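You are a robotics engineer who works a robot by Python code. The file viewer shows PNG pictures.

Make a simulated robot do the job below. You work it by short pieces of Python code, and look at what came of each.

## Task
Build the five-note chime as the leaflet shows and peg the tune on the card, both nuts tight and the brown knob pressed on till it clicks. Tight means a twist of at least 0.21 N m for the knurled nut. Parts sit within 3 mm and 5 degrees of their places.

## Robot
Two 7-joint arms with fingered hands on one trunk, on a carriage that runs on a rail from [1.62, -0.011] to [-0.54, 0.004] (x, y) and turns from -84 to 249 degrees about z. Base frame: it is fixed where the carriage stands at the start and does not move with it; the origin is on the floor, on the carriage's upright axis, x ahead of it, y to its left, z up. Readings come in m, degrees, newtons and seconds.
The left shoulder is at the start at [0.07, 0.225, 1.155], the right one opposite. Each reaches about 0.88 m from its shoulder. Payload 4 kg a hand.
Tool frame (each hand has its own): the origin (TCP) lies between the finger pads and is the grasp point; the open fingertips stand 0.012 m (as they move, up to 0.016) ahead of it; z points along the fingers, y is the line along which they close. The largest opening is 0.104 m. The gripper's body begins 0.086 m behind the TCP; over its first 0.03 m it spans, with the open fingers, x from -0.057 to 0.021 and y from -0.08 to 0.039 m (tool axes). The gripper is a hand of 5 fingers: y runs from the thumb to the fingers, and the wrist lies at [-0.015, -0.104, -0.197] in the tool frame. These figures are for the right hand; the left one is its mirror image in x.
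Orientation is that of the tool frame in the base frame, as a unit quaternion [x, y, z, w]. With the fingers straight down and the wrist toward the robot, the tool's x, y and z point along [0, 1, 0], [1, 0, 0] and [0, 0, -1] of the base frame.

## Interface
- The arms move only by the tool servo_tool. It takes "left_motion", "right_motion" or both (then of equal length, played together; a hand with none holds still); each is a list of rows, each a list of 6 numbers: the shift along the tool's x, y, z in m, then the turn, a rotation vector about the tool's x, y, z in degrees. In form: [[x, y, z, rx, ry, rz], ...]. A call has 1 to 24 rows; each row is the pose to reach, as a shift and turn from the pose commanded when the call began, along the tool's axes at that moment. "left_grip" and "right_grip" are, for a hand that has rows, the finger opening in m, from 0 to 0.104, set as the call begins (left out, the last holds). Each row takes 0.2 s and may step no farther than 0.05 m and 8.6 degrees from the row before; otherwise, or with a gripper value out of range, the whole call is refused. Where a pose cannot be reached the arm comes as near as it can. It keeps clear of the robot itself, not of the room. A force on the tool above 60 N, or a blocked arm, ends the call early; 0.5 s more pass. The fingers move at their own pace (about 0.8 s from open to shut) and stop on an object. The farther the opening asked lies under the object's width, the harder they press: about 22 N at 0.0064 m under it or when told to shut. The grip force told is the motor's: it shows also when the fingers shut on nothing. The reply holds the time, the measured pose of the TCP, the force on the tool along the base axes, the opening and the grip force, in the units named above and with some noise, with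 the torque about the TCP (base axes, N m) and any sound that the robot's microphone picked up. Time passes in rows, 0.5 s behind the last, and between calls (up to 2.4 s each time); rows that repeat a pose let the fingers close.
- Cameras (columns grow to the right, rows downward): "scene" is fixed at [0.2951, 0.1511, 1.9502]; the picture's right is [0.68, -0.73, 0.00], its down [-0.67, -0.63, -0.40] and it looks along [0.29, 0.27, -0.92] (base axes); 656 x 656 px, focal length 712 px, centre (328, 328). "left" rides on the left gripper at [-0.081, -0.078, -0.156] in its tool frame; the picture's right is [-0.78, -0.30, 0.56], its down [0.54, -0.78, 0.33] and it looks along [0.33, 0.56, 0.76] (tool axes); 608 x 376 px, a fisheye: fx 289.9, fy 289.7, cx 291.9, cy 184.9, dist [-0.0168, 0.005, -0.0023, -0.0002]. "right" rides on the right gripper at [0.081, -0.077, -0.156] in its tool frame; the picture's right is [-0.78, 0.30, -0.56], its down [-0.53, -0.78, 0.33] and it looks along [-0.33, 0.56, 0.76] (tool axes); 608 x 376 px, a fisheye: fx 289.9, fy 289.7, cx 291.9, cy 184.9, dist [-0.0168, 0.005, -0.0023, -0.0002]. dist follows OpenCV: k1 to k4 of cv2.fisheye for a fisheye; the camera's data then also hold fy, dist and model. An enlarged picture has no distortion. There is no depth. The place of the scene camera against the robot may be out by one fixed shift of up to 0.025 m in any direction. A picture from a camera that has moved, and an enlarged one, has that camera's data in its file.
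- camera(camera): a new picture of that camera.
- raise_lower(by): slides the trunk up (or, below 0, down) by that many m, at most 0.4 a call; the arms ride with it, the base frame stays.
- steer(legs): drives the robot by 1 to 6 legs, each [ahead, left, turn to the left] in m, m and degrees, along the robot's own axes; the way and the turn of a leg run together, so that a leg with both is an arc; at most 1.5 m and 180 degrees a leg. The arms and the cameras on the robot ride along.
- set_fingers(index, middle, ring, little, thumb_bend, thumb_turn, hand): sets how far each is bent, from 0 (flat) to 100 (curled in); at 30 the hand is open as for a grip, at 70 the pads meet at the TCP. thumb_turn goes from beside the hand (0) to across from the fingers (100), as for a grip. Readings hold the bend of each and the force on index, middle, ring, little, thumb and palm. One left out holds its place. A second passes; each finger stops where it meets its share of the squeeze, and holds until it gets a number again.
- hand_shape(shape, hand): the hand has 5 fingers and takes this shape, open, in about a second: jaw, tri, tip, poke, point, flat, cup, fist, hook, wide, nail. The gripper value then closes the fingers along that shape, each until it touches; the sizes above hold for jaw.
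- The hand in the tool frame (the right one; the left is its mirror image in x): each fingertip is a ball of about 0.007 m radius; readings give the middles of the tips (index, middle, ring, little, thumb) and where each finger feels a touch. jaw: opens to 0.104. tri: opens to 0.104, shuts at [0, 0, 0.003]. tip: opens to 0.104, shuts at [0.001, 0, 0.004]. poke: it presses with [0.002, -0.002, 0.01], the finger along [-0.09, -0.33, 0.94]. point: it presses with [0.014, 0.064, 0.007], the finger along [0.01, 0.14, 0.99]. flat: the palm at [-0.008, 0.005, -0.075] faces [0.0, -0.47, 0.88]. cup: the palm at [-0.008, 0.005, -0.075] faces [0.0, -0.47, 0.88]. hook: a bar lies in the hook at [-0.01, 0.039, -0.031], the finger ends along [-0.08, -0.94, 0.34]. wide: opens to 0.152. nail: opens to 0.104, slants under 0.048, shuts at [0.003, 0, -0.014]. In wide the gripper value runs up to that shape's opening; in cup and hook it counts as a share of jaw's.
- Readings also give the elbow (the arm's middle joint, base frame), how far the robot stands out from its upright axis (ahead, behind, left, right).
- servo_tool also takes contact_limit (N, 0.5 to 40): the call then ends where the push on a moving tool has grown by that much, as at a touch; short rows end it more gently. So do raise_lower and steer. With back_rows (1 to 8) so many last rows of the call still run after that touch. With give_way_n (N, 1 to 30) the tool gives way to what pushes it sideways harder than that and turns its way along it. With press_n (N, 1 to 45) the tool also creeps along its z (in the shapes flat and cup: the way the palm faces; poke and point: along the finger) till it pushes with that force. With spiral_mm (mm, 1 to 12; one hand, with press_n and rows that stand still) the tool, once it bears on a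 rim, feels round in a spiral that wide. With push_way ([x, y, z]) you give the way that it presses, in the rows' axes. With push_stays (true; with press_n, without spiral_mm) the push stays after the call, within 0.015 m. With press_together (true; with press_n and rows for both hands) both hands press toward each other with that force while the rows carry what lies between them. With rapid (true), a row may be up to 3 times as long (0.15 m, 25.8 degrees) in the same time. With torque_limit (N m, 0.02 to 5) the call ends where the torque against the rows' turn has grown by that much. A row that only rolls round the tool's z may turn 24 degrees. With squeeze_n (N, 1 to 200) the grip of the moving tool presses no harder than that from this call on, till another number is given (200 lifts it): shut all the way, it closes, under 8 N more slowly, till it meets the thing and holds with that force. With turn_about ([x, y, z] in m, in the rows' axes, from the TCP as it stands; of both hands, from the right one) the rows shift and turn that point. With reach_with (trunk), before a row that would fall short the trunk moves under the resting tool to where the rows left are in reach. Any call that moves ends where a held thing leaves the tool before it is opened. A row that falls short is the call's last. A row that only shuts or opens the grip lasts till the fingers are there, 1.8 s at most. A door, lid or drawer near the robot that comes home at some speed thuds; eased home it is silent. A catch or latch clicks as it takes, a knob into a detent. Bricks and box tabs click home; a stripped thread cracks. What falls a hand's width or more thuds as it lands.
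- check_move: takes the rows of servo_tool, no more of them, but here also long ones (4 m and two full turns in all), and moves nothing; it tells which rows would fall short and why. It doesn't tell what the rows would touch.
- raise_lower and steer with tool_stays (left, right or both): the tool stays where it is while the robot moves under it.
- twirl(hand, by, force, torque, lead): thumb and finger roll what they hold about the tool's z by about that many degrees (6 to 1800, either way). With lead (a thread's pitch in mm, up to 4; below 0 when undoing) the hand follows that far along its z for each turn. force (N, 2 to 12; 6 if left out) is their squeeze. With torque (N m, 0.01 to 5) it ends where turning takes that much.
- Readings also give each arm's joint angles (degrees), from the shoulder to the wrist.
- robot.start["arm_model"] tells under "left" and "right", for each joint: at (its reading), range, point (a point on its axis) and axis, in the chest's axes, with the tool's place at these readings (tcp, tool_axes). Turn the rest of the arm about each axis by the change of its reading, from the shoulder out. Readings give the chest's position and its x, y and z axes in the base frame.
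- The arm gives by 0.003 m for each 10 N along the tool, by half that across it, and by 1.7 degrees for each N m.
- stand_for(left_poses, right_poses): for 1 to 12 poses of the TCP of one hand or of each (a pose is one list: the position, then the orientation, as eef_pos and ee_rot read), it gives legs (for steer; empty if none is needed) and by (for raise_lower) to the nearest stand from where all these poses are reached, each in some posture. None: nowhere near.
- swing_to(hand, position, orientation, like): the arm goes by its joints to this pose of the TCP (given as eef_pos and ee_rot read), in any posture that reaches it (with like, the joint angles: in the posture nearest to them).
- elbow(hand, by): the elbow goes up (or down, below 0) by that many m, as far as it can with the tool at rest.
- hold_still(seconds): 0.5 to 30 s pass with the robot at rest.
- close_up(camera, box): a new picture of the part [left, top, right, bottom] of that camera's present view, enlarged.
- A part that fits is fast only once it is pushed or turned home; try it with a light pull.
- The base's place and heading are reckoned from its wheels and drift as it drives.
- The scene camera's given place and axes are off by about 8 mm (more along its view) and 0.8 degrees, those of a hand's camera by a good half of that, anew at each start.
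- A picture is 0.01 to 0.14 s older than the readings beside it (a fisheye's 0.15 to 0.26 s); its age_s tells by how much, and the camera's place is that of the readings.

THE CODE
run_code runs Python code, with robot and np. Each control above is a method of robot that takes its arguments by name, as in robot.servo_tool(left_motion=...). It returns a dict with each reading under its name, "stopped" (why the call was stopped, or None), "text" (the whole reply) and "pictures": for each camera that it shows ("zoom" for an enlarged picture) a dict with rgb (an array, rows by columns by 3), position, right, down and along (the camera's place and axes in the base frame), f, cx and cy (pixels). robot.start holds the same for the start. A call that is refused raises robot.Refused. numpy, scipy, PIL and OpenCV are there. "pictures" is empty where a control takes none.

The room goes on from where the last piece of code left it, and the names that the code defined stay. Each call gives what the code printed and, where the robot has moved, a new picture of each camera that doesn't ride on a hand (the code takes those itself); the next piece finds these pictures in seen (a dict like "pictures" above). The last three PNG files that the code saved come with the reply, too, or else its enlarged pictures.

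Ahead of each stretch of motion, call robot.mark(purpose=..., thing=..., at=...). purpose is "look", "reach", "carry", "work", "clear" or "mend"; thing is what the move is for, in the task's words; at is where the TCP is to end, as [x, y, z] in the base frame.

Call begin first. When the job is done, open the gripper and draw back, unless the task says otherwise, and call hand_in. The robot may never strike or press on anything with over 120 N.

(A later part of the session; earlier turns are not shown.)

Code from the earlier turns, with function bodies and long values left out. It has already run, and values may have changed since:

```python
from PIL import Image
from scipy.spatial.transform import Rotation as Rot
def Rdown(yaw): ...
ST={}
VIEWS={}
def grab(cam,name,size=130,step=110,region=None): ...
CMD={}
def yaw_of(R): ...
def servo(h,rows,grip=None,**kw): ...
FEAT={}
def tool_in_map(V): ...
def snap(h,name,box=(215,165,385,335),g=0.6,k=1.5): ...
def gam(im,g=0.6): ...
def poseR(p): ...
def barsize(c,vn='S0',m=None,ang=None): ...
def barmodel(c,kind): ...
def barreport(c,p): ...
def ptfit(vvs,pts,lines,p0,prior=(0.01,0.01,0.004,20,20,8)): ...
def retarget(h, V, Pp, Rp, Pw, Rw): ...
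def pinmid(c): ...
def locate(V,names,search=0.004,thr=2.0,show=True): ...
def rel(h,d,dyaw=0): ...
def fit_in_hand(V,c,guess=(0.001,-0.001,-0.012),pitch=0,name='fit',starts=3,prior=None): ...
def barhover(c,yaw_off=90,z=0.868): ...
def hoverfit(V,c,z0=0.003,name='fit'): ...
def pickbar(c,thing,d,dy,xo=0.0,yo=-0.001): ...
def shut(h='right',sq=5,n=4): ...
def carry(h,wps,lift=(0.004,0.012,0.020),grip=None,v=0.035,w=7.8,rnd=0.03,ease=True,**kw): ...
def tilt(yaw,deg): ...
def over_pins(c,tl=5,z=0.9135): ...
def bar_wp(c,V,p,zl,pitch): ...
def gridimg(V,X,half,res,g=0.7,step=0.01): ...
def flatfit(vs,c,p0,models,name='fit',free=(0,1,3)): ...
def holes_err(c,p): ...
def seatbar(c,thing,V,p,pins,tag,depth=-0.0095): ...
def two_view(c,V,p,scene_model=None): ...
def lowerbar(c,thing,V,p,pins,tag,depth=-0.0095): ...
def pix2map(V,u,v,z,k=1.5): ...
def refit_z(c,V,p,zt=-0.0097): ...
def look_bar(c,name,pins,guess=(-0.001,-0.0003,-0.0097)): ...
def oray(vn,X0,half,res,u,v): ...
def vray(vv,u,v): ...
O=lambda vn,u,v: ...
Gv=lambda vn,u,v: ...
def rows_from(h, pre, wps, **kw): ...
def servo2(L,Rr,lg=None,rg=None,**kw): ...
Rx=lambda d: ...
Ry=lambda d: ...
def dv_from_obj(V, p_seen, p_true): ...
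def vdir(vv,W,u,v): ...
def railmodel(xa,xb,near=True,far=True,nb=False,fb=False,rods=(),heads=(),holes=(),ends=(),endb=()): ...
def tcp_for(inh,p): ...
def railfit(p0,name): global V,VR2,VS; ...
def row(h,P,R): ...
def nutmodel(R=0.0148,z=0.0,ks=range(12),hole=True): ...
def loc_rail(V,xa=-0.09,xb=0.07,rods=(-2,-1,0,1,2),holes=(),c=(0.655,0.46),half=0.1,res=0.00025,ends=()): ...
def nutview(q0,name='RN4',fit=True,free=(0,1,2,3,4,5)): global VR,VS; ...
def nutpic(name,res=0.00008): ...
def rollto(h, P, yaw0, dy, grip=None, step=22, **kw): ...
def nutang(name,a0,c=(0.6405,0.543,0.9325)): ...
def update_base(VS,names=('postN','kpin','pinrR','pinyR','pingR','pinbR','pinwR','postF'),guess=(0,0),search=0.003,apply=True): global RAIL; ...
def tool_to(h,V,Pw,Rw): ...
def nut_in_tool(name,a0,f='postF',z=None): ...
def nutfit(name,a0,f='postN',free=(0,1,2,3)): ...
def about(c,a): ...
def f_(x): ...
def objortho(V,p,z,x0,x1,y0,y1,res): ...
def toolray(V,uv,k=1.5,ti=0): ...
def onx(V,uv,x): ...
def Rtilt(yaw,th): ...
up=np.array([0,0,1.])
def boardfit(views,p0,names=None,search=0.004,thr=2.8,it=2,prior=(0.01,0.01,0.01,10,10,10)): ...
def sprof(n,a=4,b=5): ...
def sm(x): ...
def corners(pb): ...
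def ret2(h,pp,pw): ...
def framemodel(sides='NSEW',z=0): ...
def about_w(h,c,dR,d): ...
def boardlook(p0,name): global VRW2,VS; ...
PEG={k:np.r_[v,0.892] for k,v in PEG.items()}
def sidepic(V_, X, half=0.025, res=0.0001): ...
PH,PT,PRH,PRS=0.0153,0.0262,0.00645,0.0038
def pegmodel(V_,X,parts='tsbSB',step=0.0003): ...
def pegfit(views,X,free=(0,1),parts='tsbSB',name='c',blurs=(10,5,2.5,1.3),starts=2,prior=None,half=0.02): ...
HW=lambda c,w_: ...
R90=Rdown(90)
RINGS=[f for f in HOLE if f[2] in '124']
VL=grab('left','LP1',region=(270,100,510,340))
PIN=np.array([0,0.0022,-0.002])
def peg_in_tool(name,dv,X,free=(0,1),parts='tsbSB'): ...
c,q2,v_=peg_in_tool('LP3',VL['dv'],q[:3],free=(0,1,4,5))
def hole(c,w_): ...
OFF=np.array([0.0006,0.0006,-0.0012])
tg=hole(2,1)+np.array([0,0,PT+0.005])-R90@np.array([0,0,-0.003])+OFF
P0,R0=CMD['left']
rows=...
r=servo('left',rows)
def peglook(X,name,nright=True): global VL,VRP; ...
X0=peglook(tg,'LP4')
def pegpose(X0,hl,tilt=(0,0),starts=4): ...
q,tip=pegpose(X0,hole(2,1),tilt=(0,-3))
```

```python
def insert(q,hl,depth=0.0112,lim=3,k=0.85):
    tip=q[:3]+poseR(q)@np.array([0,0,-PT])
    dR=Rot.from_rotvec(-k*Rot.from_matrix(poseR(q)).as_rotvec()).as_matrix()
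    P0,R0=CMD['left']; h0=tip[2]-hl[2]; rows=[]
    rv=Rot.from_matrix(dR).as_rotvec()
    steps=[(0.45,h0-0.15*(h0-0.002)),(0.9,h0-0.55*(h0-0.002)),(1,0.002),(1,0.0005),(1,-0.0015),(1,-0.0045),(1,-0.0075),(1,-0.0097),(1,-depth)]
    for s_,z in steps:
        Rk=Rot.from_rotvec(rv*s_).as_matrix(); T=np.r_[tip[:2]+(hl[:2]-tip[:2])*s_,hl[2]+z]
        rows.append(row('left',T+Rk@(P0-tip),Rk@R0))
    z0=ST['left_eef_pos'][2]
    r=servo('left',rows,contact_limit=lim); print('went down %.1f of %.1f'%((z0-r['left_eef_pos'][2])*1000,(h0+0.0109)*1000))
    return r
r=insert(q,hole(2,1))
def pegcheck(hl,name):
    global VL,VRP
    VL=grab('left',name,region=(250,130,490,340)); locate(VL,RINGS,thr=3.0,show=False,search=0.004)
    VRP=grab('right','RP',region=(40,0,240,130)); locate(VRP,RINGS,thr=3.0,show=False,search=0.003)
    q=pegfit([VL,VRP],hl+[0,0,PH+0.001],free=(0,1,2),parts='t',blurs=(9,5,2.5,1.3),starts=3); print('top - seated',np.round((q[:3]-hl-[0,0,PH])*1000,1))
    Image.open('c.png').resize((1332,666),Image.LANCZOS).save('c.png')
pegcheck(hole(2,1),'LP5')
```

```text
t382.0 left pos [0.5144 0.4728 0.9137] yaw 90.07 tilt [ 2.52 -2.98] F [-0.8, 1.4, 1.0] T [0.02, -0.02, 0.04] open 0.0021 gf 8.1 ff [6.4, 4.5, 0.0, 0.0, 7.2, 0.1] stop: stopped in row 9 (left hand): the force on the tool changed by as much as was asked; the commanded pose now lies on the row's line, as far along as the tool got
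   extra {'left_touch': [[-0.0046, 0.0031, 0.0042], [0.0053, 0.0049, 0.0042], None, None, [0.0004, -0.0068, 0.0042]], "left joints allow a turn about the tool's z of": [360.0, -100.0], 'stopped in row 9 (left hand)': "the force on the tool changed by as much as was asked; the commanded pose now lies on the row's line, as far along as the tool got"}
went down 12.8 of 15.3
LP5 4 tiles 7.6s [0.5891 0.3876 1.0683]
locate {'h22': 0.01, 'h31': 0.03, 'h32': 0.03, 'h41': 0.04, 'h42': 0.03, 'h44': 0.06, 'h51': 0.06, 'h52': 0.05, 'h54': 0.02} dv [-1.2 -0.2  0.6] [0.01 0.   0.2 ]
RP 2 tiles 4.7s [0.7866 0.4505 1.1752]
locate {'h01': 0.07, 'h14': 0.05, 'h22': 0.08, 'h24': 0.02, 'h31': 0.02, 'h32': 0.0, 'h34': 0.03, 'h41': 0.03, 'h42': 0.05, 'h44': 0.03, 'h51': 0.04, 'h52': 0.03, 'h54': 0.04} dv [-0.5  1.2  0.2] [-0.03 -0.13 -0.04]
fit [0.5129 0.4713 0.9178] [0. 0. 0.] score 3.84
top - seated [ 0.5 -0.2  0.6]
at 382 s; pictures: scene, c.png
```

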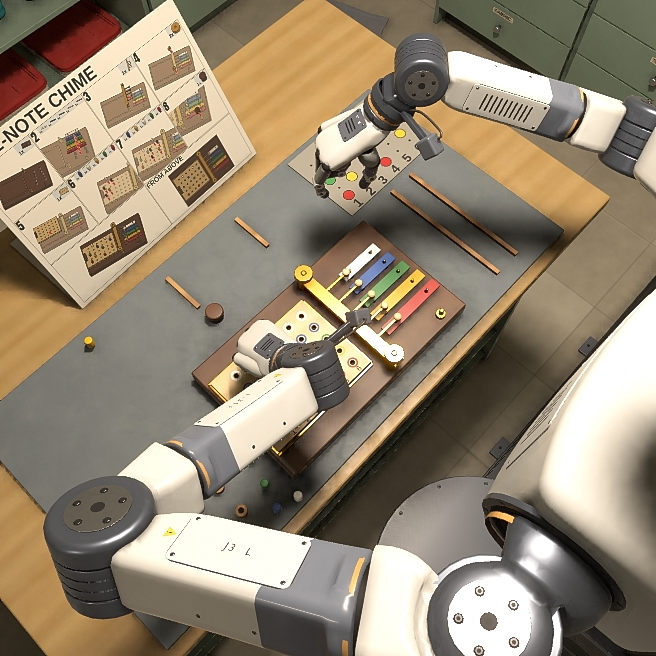

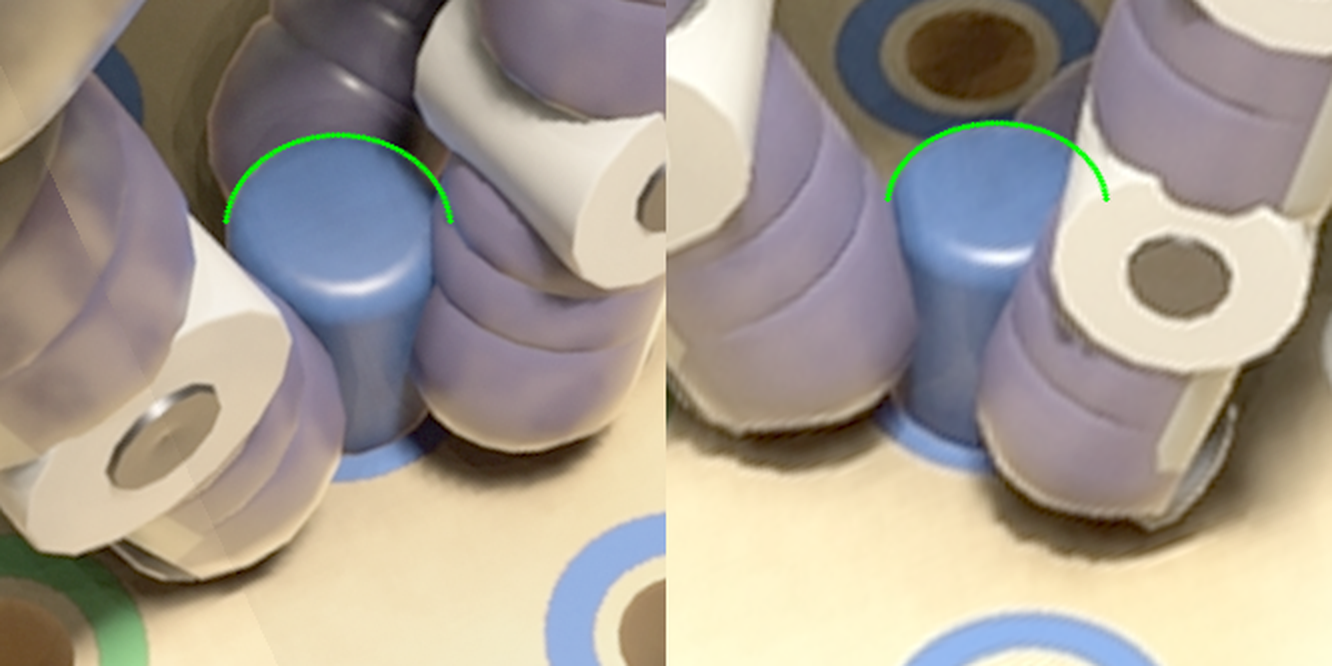

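```python
PIN=np.array([0.0007,0.0013,-0.0018])
def to_peg(k,what,yaw=90,off=None,via=None,zt=0.958):
    X=PEG[k]; Rw=Rdown(yaw); Pa=X-Rw@PIN+(OFF if off is None else off)
    robot.mark(purpose='reach',thing=what,at=[float(x) for x in Pa])
    P0,R0=CMD['left']; d=Pa[:2]-P0[:2]; d/=np.linalg.norm(d)
    wps=[(np.r_[P0[:2]+d*0.012,zt],Rdown(yaw_of(R0)))]+(via or [])+[(np.r_[Pa[:2]-d*0.008,zt-0.008],Rw),(np.r_[Pa[:2],0.915],Rw),(Pa,Rw)]
    rows=[np.zeros(6),np.zeros(6)]+rows_from('left',(0.003,0.011,0.022),wps,v=0.033,w=7.5,rnd=0.022)
    # slow the last stretch
    r=servo('left',rows,grip=0.024); print(len(rows),'rows'); return r
def at_peg(k,name):
    global VL
    VL=snap('left',name,[255,185,355,285]); VL['dv']=np.array([-0.001,-0.001,0.0005,0,0,0.001]); Pm,Rm=tool_in_map(VL)
    q=pegfit([VL],PEG[k],free=(0,1),starts=4); c=Rm.T@(q[:3]-Pm); print('peg in tool',np.round(c*1000,1),'err',np.round((c-PIN)*1000,1)); return c
r=to_peg('yN','yellow peg')
c=at_peg('yN','LP6')
```

```text
t387.8 left pos [0.3007 0.4605 0.8841] yaw 90.00 tilt [0.34 0.23] F [0.0, -0.2, 0.4] T [0.0, 0.02, -0.04] open 0.0241 gf 0.1 ff [0.0, 0.1, 0.0, 0.1, 0.1, 0.0] stop: None
   extra {"left joints allow a turn about the tool's z of": [340.0, -130.0]}
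18 rows
fit [0.3002 0.4623 0.8862] [0. 0. 0.] score 5.94
peg in tool [-0.4  4.6 -2.5] err [-1.1  3.3 -0.7]
at 388 s; pictures: scene, snap.png, c.png
```

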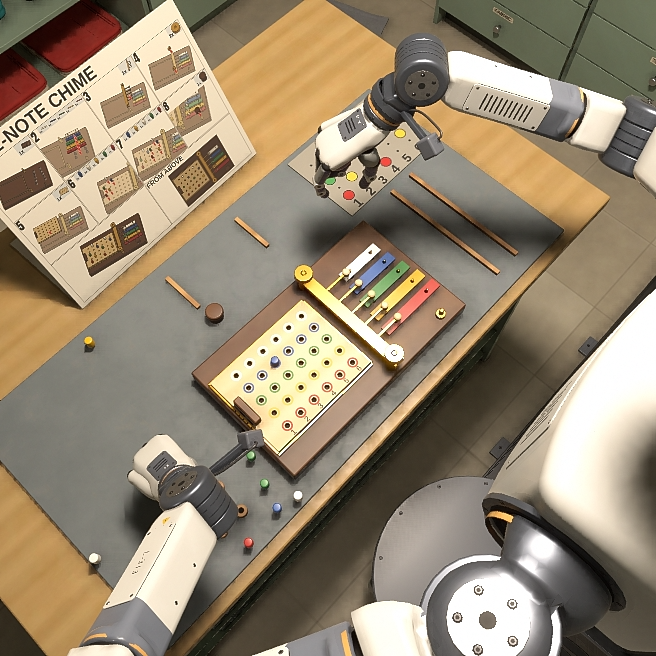

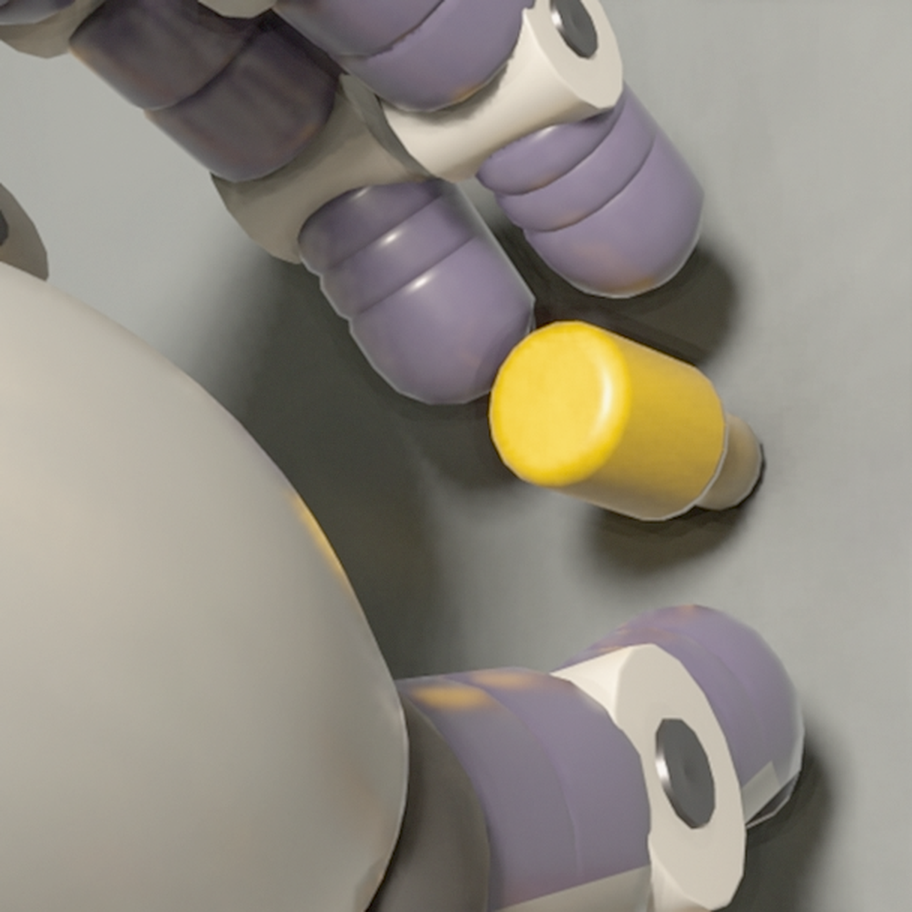

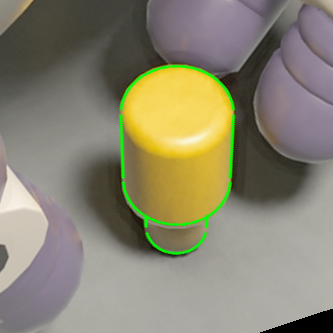

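```python
def centre_close(k,c,name):
    e=c-PIN
    if np.linalg.norm(e[:2])>0.0012 or abs(e[2])>0.0015:
        servo('left',[np.r_[e*0.6,0,0,0],np.r_[e*0.95,0,0,0]],grip=0.018)
        c=at_peg(k,name)
        if np.linalg.norm((c-PIN)[:2])>0.0022: print('still off'); return None
    r=servo('left',[np.zeros(6)]*3,grip=0.0,squeeze_n=8); print(np.array(r['left_fingertips'])[[0,1,4]].tolist())
    return r
r=centre_close('yN',c,'LP7')
v_=snap('left','LP8',[255,185,355,285])
VS=grab('scene','S22',size=110,step=100,region=(60,510,170,620)); VS['dv']=VIEWS['S6']['dv']
for k in ('w2',):
    q=pegfit([VS],np.r_[PEG[k][:2],0.8862],parts='tsb',half=0.02,blurs=(25,12,5,2.5,1.3),starts=6,name='d'); PEG[k]=q[:3]
```

```text
t388.7 left pos [0.3024 0.4647 0.8836] yaw 89.88 tilt [0.34 0.23] F [-0.6, 0.0, -0.5] T [-0.02, -0.01, -0.02] open 0.0205 gf 7.3 ff [0.1, 0.0, 0.1, 0.1, 0.1, 0.0] stop: None
   extra {"left joints allow a turn about the tool's z of": [340.0, -130.0]}
fit [0.2976 0.4654 0.8862] [0. 0. 0.] score 5.41
peg in tool [ 0.5  2.  -1.8] err [-0.2  0.7 -0. ]
t390.1 left pos [0.3024 0.4648 0.8837] yaw 90.00 tilt [0.34 0.23] F [-0.3, -0.5, -0.9] T [0.03, 0.01, 0.0] open 0.0043 gf 5.3 ff [2.6, 4.3, 0.0, 0.1, 5.7, 0.0] stop: None
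   extra {'left_mean force': [-0.15, -0.02, 0.42], 'left_touch': [[-0.0036, 0.002, 0.0037], [0.0059, 0.0051, 0.0036], None, None, [0.0004, -0.0072, 0.0032]], 'right_mean force': [-0.09, -0.16, -0.11], "left joints allow a turn about the tool's z of": [340.0, -130.0]}
[[-0.0084, 0.0035, 0.0037], [0.0094, 0.0092, 0.0037], [0.0006, -0.0123, 0.0027]]
S22 1 tiles 1.7s [0.2951 0.1511 1.9502]
fit [0.1333 0.4549 0.8862] [0. 0. 0.] score 6.68
at 390 s; pictures: scene, c.png, snap.png, d.png
```

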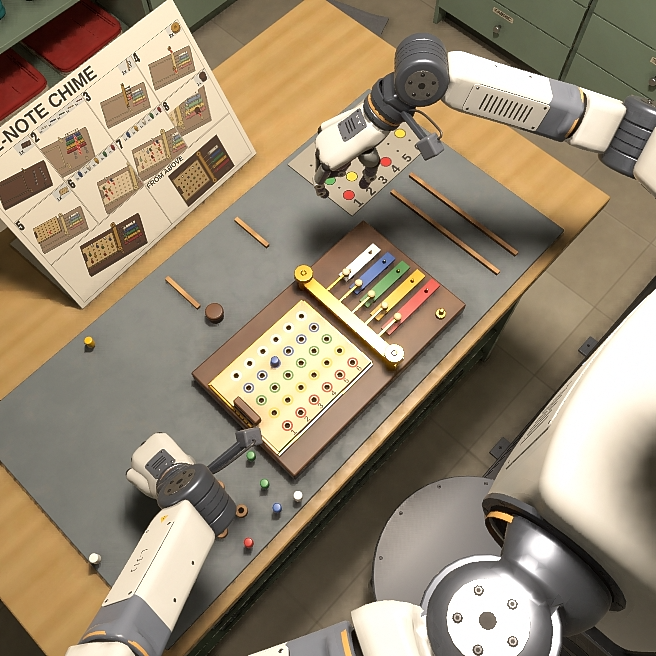

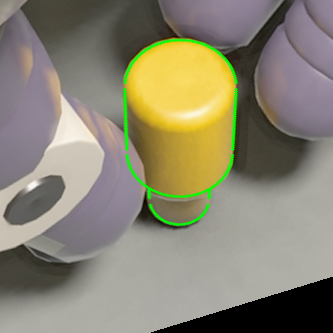

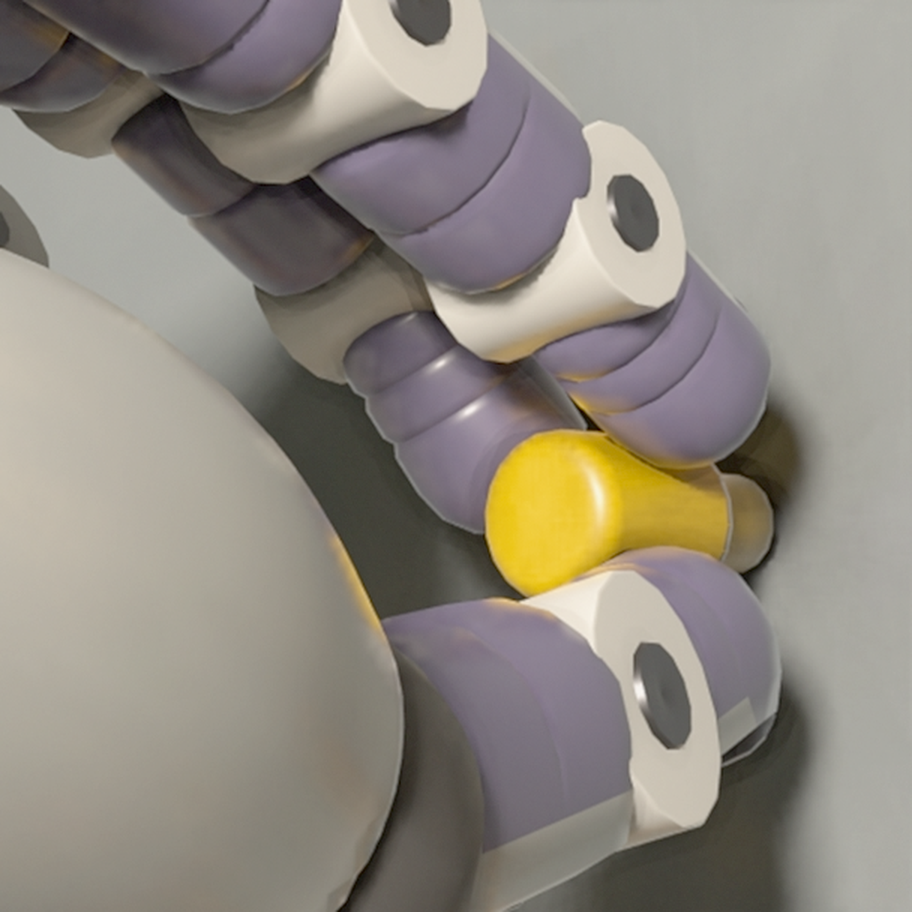

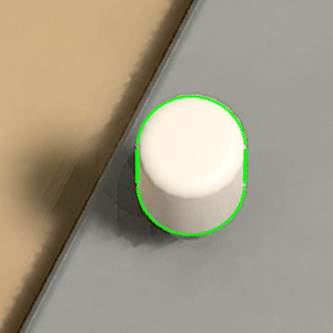

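```python
def to_hole(hl,what,yaw=90,via=None,zt=0.962,inh=(0.001,0,-0.003),dz=0.0055):
    Rw=Rdown(yaw); tg=hl+np.array([0,0,PT+dz])-Rw@np.array(inh)+np.array([0.001,0.001,-0.0005])
    robot.mark(purpose='carry',thing=what,at=[float(x) for x in tg-up*0.016])
    P0,R0=CMD['left']; d=tg[:2]-P0[:2]; d/=np.linalg.norm(d)
    wps=[(np.r_[P0[:2]+d*0.006,zt+0.003],R0)]+(via or [])+[(np.r_[tg[:2]-d*0.018,zt],Rw),(tg,Rw)]
    rows=[np.zeros(6)]+rows_from('left',(0.003,0.012,0.028),wps,v=0.033,w=7.5,rnd=0.025)
    r=servo('left',rows); print(len(rows),'rows',np.array(r['left_fingertips'])[[0,1,4]].tolist()); return tg
tg=to_hole(hole(1,3),'yellow peg')
X0=peglook(tg,'LP9')
q,tip=pegpose(X0,hole(1,3),tilt=(-4,3),starts=8)
```

```text
t393.6 left pos [0.485  0.415  0.9307] yaw 90.00 tilt [0.34 0.23] F [0.4, 0.1, 0.5] T [-0.01, -0.01, -0.01] open 0.0038 gf 5.4 ff [2.0, 3.9, 0.0, 0.0, 4.4, 0.2] stop: None
   extra {'left_touch': [[-0.0029, 0.0028, 0.0042], [0.0058, 0.0037, 0.0037], None, None, [0.0019, -0.0063, 0.0031]], "left joints allow a turn about the tool's z of": [70.0, -80.0]}
15 rows [[-0.0076, 0.0042, 0.0045], [0.0094, 0.0092, 0.0037], [0.0002, -0.013, 0.0036]]
LP9 4 tiles 6.3s [0.5653 0.3374 1.0832]
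locate {'h04': 0.05, 'h11': 0.02, 'h14': 0.02, 'h21': 0.02, 'h22': 0.03, 'h24': 0.03, 'h31': 0.04, 'h32': 0.03, 'h34': 0.02, 'h42': 0.06, 'h44': 0.08, 'h54': 0.01} dv [ 1.2 -0.3  1.4] [ 0.03 -0.08  0.2 ]
RP 2 tiles 4.0s [0.7866 0.4503 1.1755]
locate {'h01': 0.06, 'h11': 0.01, 'h12': 0.03, 'h14': 0.06, 'h21': 0.02, 'h22': 0.02, 'h24': 0.04, 'h31': 0.02, 'h32': 0.01, 'h34': 0.03, 'h41': 0.04, 'h42': 0.05, 'h44': 0.02, 'h51': 0.03, 'h52': 0.03, 'h54': 0.06} dv [-0.4  1.4  0.2] [-0.04 -0.13 -0.03]
fit [0.481  0.413  0.9339] [ 0.   -5.63  3.91] score 3.11
fit [0.481  0.413  0.9339] [ 0.   -5.56  3.93] score 3.12
tip - hole [ 0.5 -0.8  6.1] top in tool [ 3.5 -1.6 -3.4]
at 394 s; pictures: scene, c.png
```

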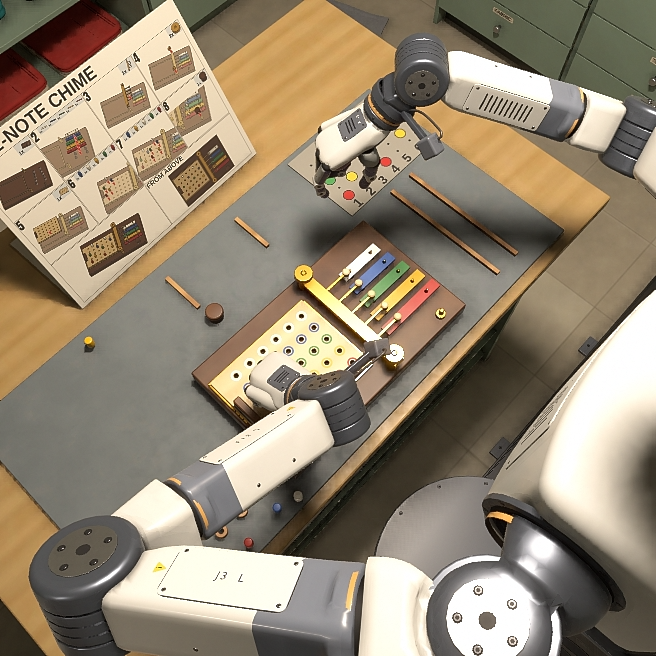

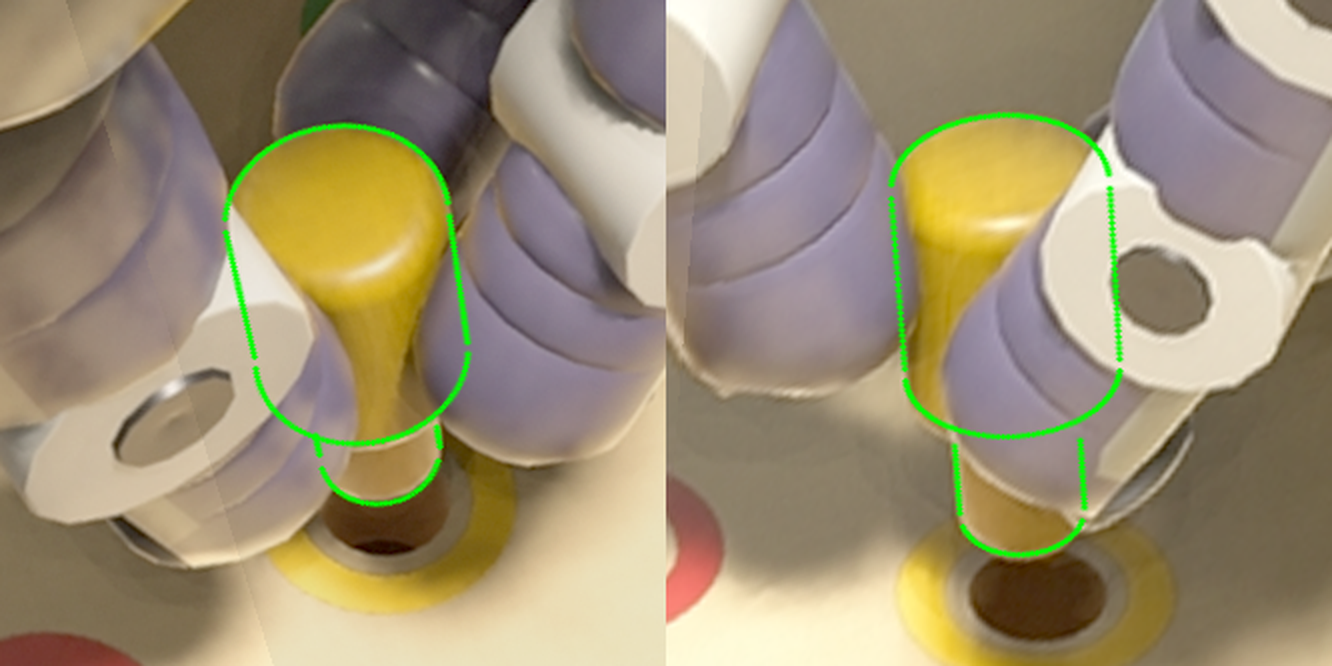

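```python
r=insert(q,hole(1,3))
pegcheck(hole(1,3),'LP10')
```

```text
t395.7 left pos [0.4849 0.4174 0.9123] yaw 90.14 tilt [-3.33  4.81] F [0.3, 0.0, 1.9] T [-0.02, -0.02, 0.01] open 0.0045 gf 5.7 ff [1.3, 5.5, 0.1, 0.1, 5.3, 0.1] stop: None
   extra {'left_touch': [[-0.0034, 0.0025, 0.0036], [0.006, 0.0044, 0.0046], None, None, [0.0017, -0.0068, 0.0031]], "left joints allow a turn about the tool's z of": [70.0, -90.0]}
went down 18.4 of 17.0
LP10 4 tiles 6.8s [0.5811 0.3499 1.0657]
locate {'h04': 0.06, 'h14': 0.03, 'h21': 0.04, 'h22': 0.03, 'h24': 0.04, 'h32': 0.03, 'h34': 0.04, 'h42': 0.05, 'h44': 0.07, 'h54': 0.03} dv [-1.1 -1.4 -0.2] [-0.05 -0.03  0.16]
RP 2 tiles 4.0s [0.7867 0.4504 1.1754]
locate {'h01': 0.06, 'h11': 0.0, 'h14': 0.03, 'h21': 0.03, 'h22': 0.02, 'h24': 0.05, 'h31': 0.02, 'h32': 0.02, 'h34': 0.04, 'h41': 0.04, 'h42': 0.06, 'h44': 0.03, 'h51': 0.05, 'h52': 0.04, 'h54': 0.06} dv [-0.5  1.1  0.1] [-0.03 -0.12 -0.04]
fit [0.4823 0.4157 0.9178] [0. 0. 0.] score 4.49
top - seated [-0.8  0.1  0.7]
at 396 s; pictures: scene, c.png
```

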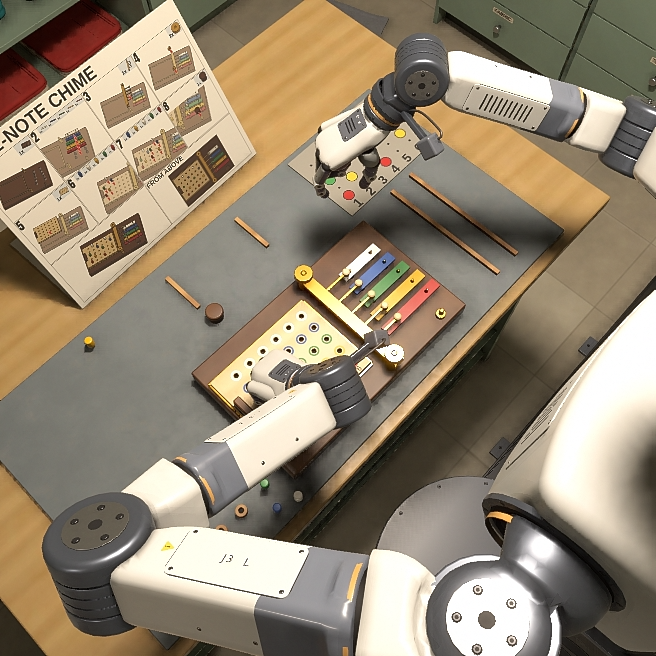

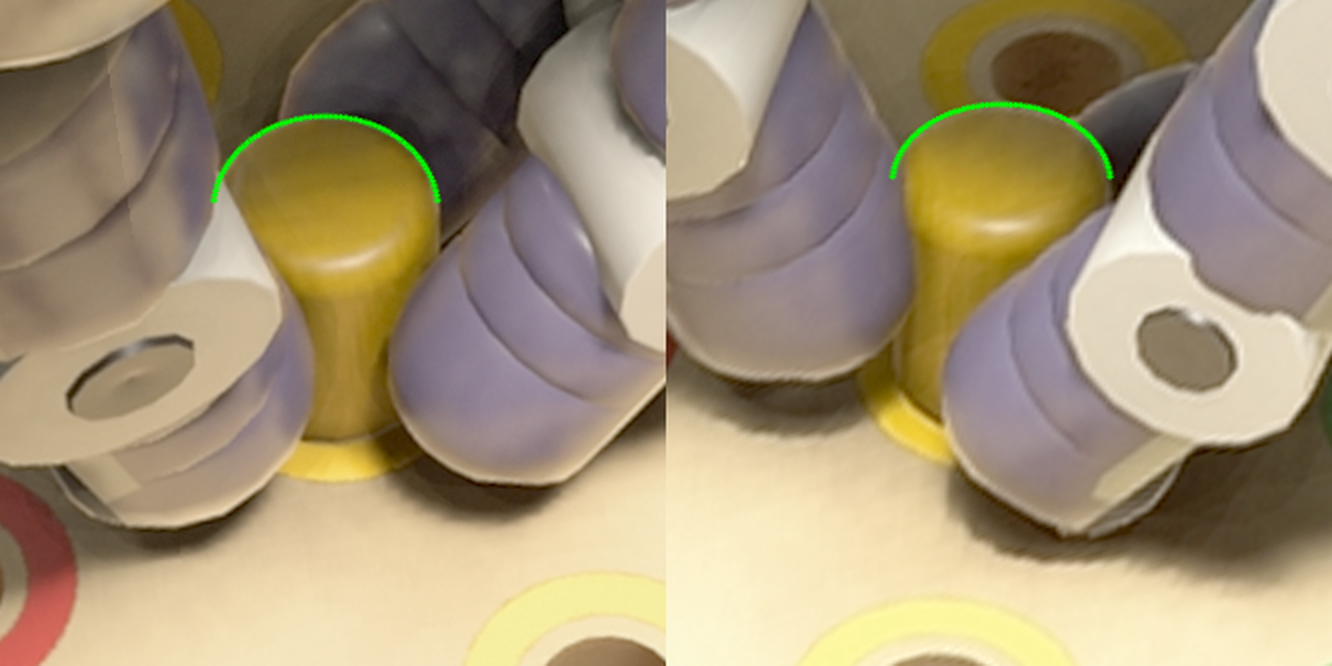

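```python
OFF=np.array([0.0008,0.0022,-0.0008]); PIN=np.array([0.0014,0.0,-0.0018])
r=to_peg('g1','green peg')
c=at_peg('g1','LP11')
r=centre_close('g1',c,'LP12')
v_=snap('left','LP13',[255,185,355,285])
```

```text
t399.7 left pos [0.3887 0.4014 0.8829] yaw 89.89 tilt [-0.23  0.11] F [-0.3, 0.2, 0.0] T [0.0, -0.02, -0.03] open 0.0232 gf 0.0 ff [0.0, 0.1, 0.0, 0.0, 0.0, 0.0] stop: None
   extra {"left joints allow a turn about the tool's z of": [60.0, -100.0]}
14 rows
fit [0.3863 0.401  0.8862] [0. 0. 0.] score 4.18
peg in tool [-0.2  0.8 -1.8] err [-1.6  0.8 -0. ]
t400.6 left pos [0.3885 0.4026 0.8822] yaw 89.89 tilt [-0.23  0.23] F [-0.4, 0.0, 0.5] T [-0.02, -0.03, 0.02] open 0.0195 gf 0.1 ff [0.1, 0.1, 0.1, 0.0, 0.0, 0.0] stop: None
   extra {"left joints allow a turn about the tool's z of": [60.0, -100.0]}
fit [0.3858 0.4023 0.8862] [0. 0. 0.] score 3.16
peg in tool [ 1.5  2.2 -2.3] err [ 0.1  2.2 -0.5]
t402.8 left pos [0.3885 0.4026 0.8822] yaw 89.89 tilt [-0.23  0.23] F [0.3, 0.0, -0.4] T [-0.01, 0.01, 0.0] open 0.0072 gf 6.8 ff [2.6, 3.5, 0.0, 0.0, 5.4, 0.0] stop: None
   extra {'left_mean force': [0.03, -0.08, 0.04], 'left_touch': [[-0.0038, 0.0049, 0.0041], [0.0057, 0.0048, 0.0032], None, None, [0.001, -0.0056, 0.0029]], 'right_mean force': [0.02, -0.04, -0.02], "left joints allow a turn about the tool's z of": [60.0, -100.0]}
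[[-0.0088, 0.0061, 0.004], [0.0087, 0.0094, 0.0041], [0.0001, -0.0113, 0.0027]]
at 403 s; pictures: scene, c.png, snap.png
```

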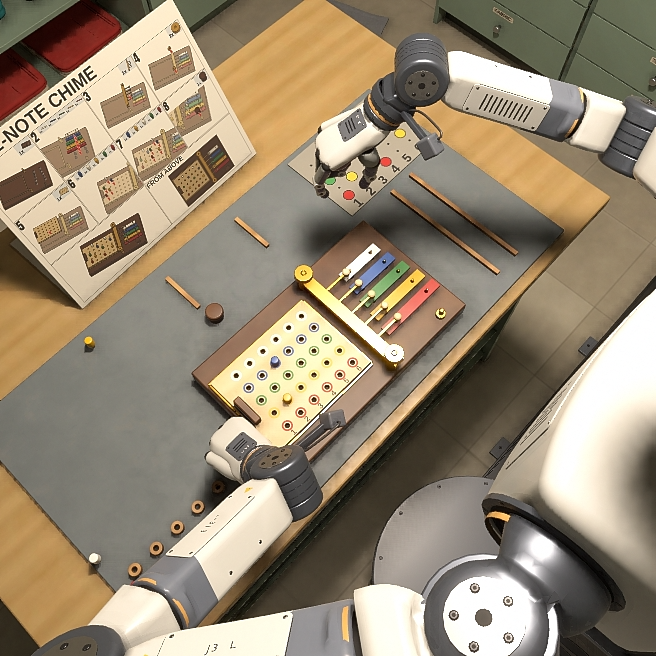

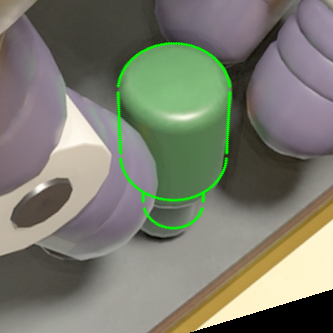

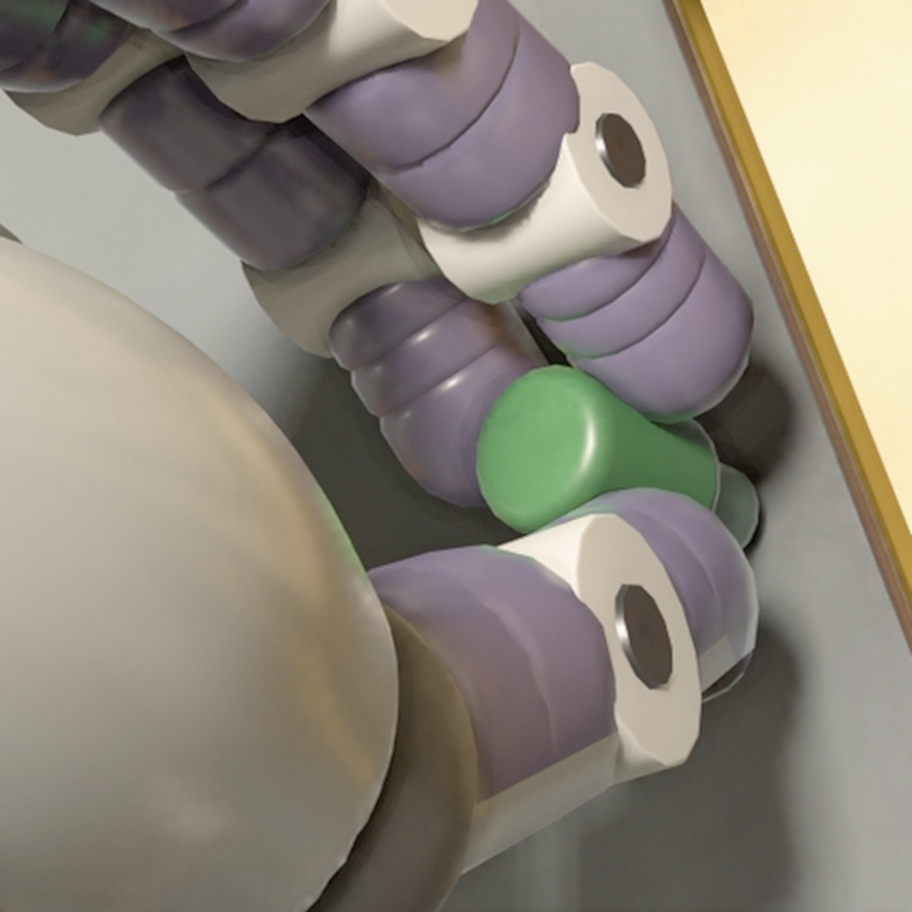

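```python
tg=to_hole(hole(0,2),'green peg',inh=(0.001,0.0,-0.003))
X0=peglook(tg,'LP14')
q,tip=pegpose(X0,hole(0,2),tilt=(0,0),starts=8)
```

```text
t405.5 left pos [0.4571 0.4446 0.9294] yaw 89.89 tilt [-0.23  0.23] F [0.5, -0.7, 0.2] T [0.0, 0.0, 0.0] open 0.0066 gf 7.9 ff [3.5, 5.0, 0.1, 0.0, 6.8, 0.0] stop: None
   extra {'left_touch': [[-0.0053, 0.0042, 0.0041], [0.0055, 0.0063, 0.0035], None, None, [0.0006, -0.0046, 0.0032]], "left joints allow a turn about the tool's z of": [60.0, -90.0]}
12 rows [[-0.0088, 0.0061, 0.004], [0.0087, 0.0094, 0.0041], [0.0001, -0.0113, 0.0027]]
LP14 4 tiles 6.5s [0.5379 0.3674 1.0844]
locate {'h04': 0.06, 'h11': 0.02, 'h12': 0.01, 'h14': 0.01, 'h21': 0.02, 'h22': 0.03, 'h24': 0.02, 'h31': 0.03, 'h32': 0.02, 'h34': 0.0, 'h42': 0.08} dv [-0.6 -0.2  0.7] [ 0.03 -0.05  0.16]
RP 2 tiles 4.1s [0.7867 0.4506 1.1753]
locate {'h01': 0.05, 'h04': 0.07, 'h11': 0.01, 'h12': 0.01, 'h14': 0.02, 'h21': 0.04, 'h22': 0.01, 'h24': 0.04, 'h31': 0.02, 'h32': 0.02, 'h34': 0.04, 'h41': 0.04, 'h42': 0.05, 'h44': 0.03, 'h51': 0.03, 'h52': 0.02, 'h54': 0.05} dv [-0.6  1.2  0.3] [-0.03 -0.15 -0.03]
fit [0.4537 0.4458 0.9342] [ 0.   -3.07 -4.36] score 3.31
fit [0.4537 0.4458 0.9342] [ 0.   -3.08 -4.34] score 3.33
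tip - hole [-0.3 -0.5  6.4] top in tool [ 1.9  1.9 -3.8]
at 406 s; pictures: scene, c.png
```

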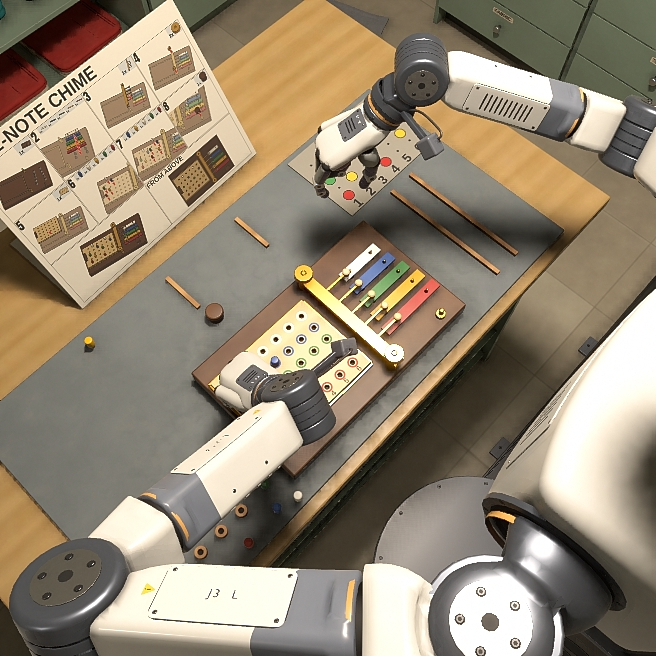

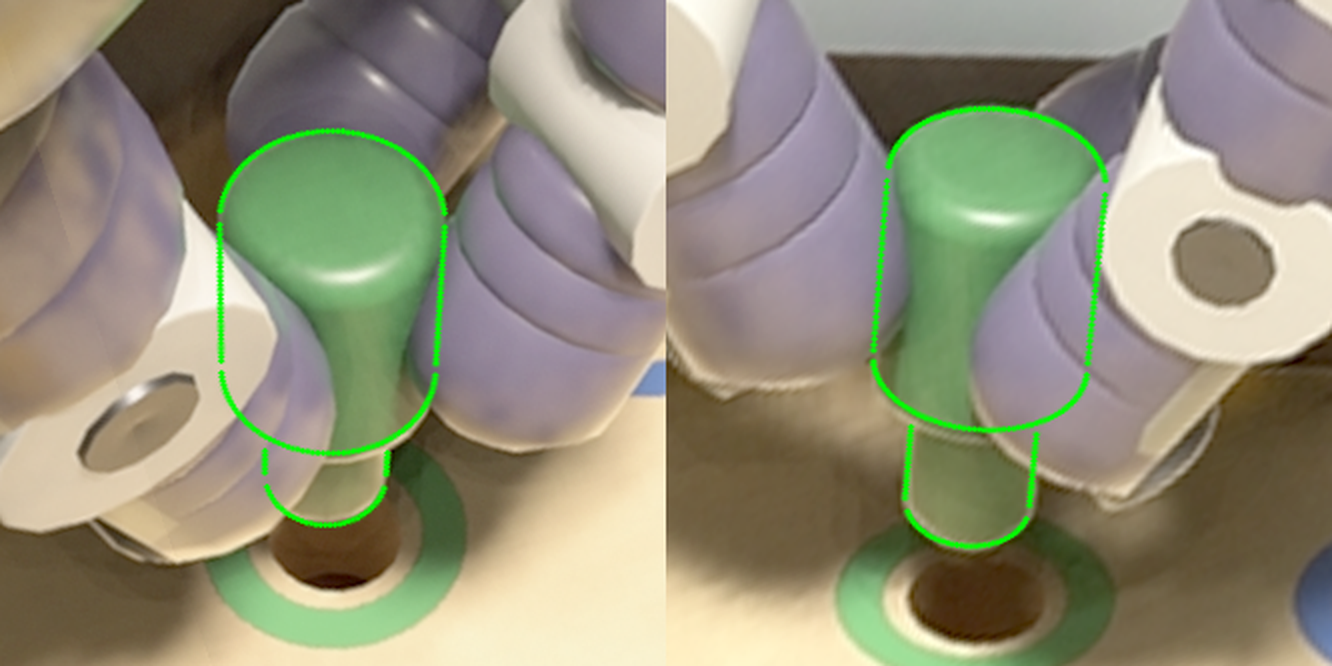

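```python
PH=0.0159
r=insert(q,hole(0,2),depth=0.0107)
pegcheck(hole(0,2),'LP15')
```

```text
t407.6 left pos [0.4567 0.4441 0.9135] yaw 89.81 tilt [3.67 2.4 ] F [-0.4, -0.1, 2.1] T [-0.04, -0.02, 0.01] open 0.0066 gf 7.8 ff [3.4, 5.3, 0.0, 0.0, 9.0, 0.1] stop: None
   extra {'left_touch': [[-0.0053, 0.0047, 0.0047], [0.0051, 0.0054, 0.0033], None, None, [-0.0003, -0.0072, 0.0044]], "left joints allow a turn about the tool's z of": [70.0, -90.0]}
went down 15.9 of 17.3
LP15 4 tiles 8.6s [0.5456 0.3552 1.0601]
locate {'h04': 0.05, 'h11': 0.05, 'h12': 0.02, 'h14': 0.02, 'h21': 0.07, 'h22': 0.01, 'h24': 0.01, 'h31': 0.04, 'h32': 0.02, 'h34': 0.03, 'h42': 0.08} dv [-0.3  0.8 -0.9] [ 0.01 -0.08  0.21]
RP 2 tiles 6.0s [0.7866 0.4504 1.1754]
locate {'h04': 0.09, 'h11': 0.01, 'h12': 0.02, 'h14': 0.02, 'h21': 0.02, 'h22': 0.02, 'h24': 0.03, 'h31': 0.02, 'h32': 0.02, 'h34': 0.05, 'h41': 0.04, 'h42': 0.06, 'h44': 0.03, 'h51': 0.02, 'h52': 0.02, 'h54': 0.07} dv [-0.5  1.   0.3] [-0.01 -0.15 -0.03]
fit [0.4558 0.4442 0.9178] [0. 0. 0.] score 4.60
top - seated [ 0.3 -0.1  0.2]
at 408 s; pictures: scene, c.png
```

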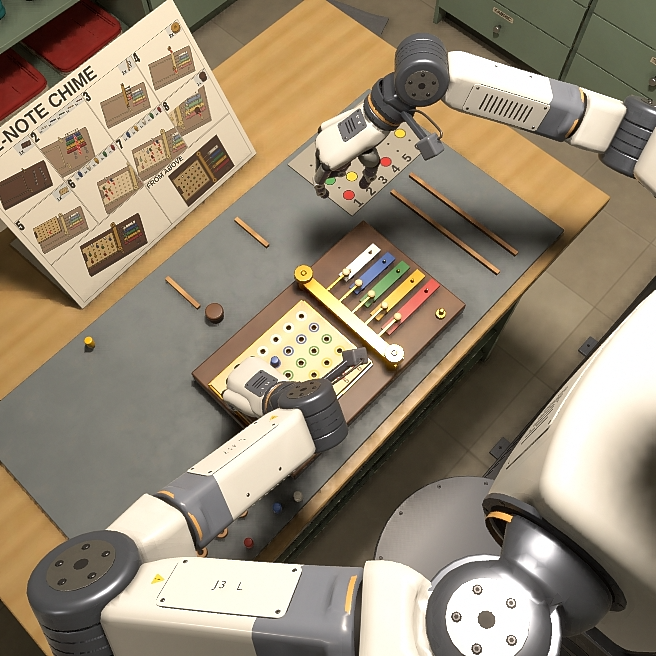

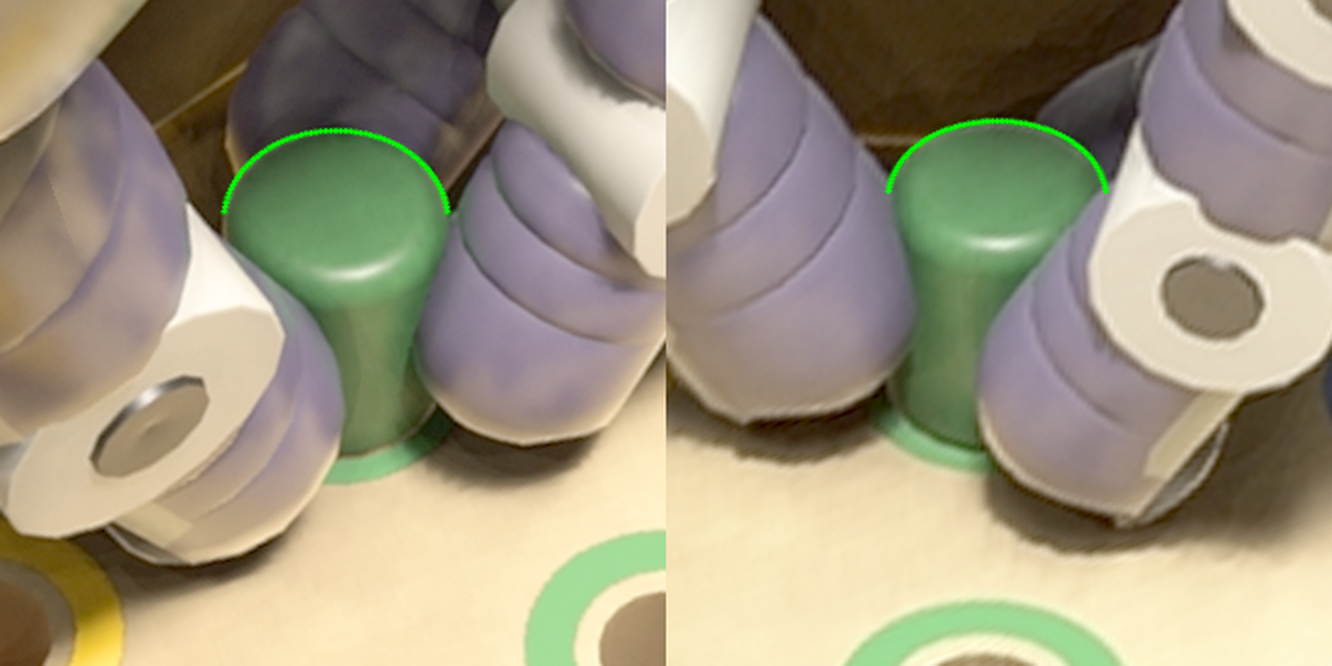

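```python
PIN=np.array([0.0011,0.0008,-0.0018]); OFF=np.array([0.0015,0.0026,-0.0008])
def centre_close(k,c,name):
    e=c-PIN
    if np.linalg.norm(e[:2])>0.0014 or abs(e[2])>0.0015:
        servo('left',[np.r_[e*0.55,0,0,0],np.r_[e*0.85,0,0,0]])
        c=at_peg(k,name)
        if np.linalg.norm((c-PIN)[:2])>0.0022: print('still off'); return None
    r=servo('left',[np.zeros(6)]*3,grip=0.0,squeeze_n=8); print(np.array(r['left_fingertips'])[[0,1,4]].tolist())
    return r
r=to_peg('w2','white peg')
c=at_peg('w2','LP16')
r=centre_close('w2',c,'LP17')
v_=snap('left','LP18',[255,185,355,285])
```

```text
t412.8 left pos [0.1368 0.4582 0.883 ] yaw 90.00 tilt [-0.   -0.11] F [-0.7, -0.5, 0.2] T [0.03, 0.01, 0.03] open 0.0241 gf 0.1 ff [0.0, 0.1, 0.0, 0.1, 0.1, 0.0] stop: None
   extra {"left joints allow a turn about the tool's z of": [10.0, -150.0]}
21 rows
fit [0.1342 0.4564 0.8862] [0. 0. 0.] score 6.70
peg in tool [ 0.1  1.5 -3.3] err [-1.   0.7 -1.5]
t413.3 left pos [0.1365 0.4586 0.8848] yaw 90.00 tilt [-0.   -0.11] F [-0.9, -0.1, 0.6] T [-0.01, 0.02, -0.02] open 0.0241 gf 0.0 ff [0.0, 0.0, 0.0, 0.0, 0.1, 0.0] stop: None
   extra {"left joints allow a turn about the tool's z of": [10.0, -150.0]}
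fit [0.133  0.4601 0.8862] [0. 0. 0.] score 5.85
peg in tool [ 1.9  2.6 -1.3] err [0.8 1.8 0.5]
t415.1 left pos [0.1365 0.4585 0.8836] yaw 90.00 tilt [-0.   -0.11] F [-0.3, -0.6, 0.2] T [-0.02, 0.01, -0.01] open 0.0037 gf 5.8 ff [2.3, 4.5, 0.0, 0.0, 5.5, 0.1] stop: None
   extra {'left_mean force': [-0.24, 0.05, 0.27], 'left_touch': [[-0.0038, 0.0063, 0.0046], [0.0053, 0.0077, 0.0039], None, None, [0.0014, -0.0025, 0.0024]], 'right_mean force': [-0.03, 0.2, 0.04], "left joints allow a turn about the tool's z of": [10.0, -150.0]}
[[-0.0093, 0.0076, 0.0041], [0.0089, 0.0122, 0.0043], [-0.0013, -0.0086, 0.0027]]
at 415 s; pictures: scene, c.png, snap.png
```

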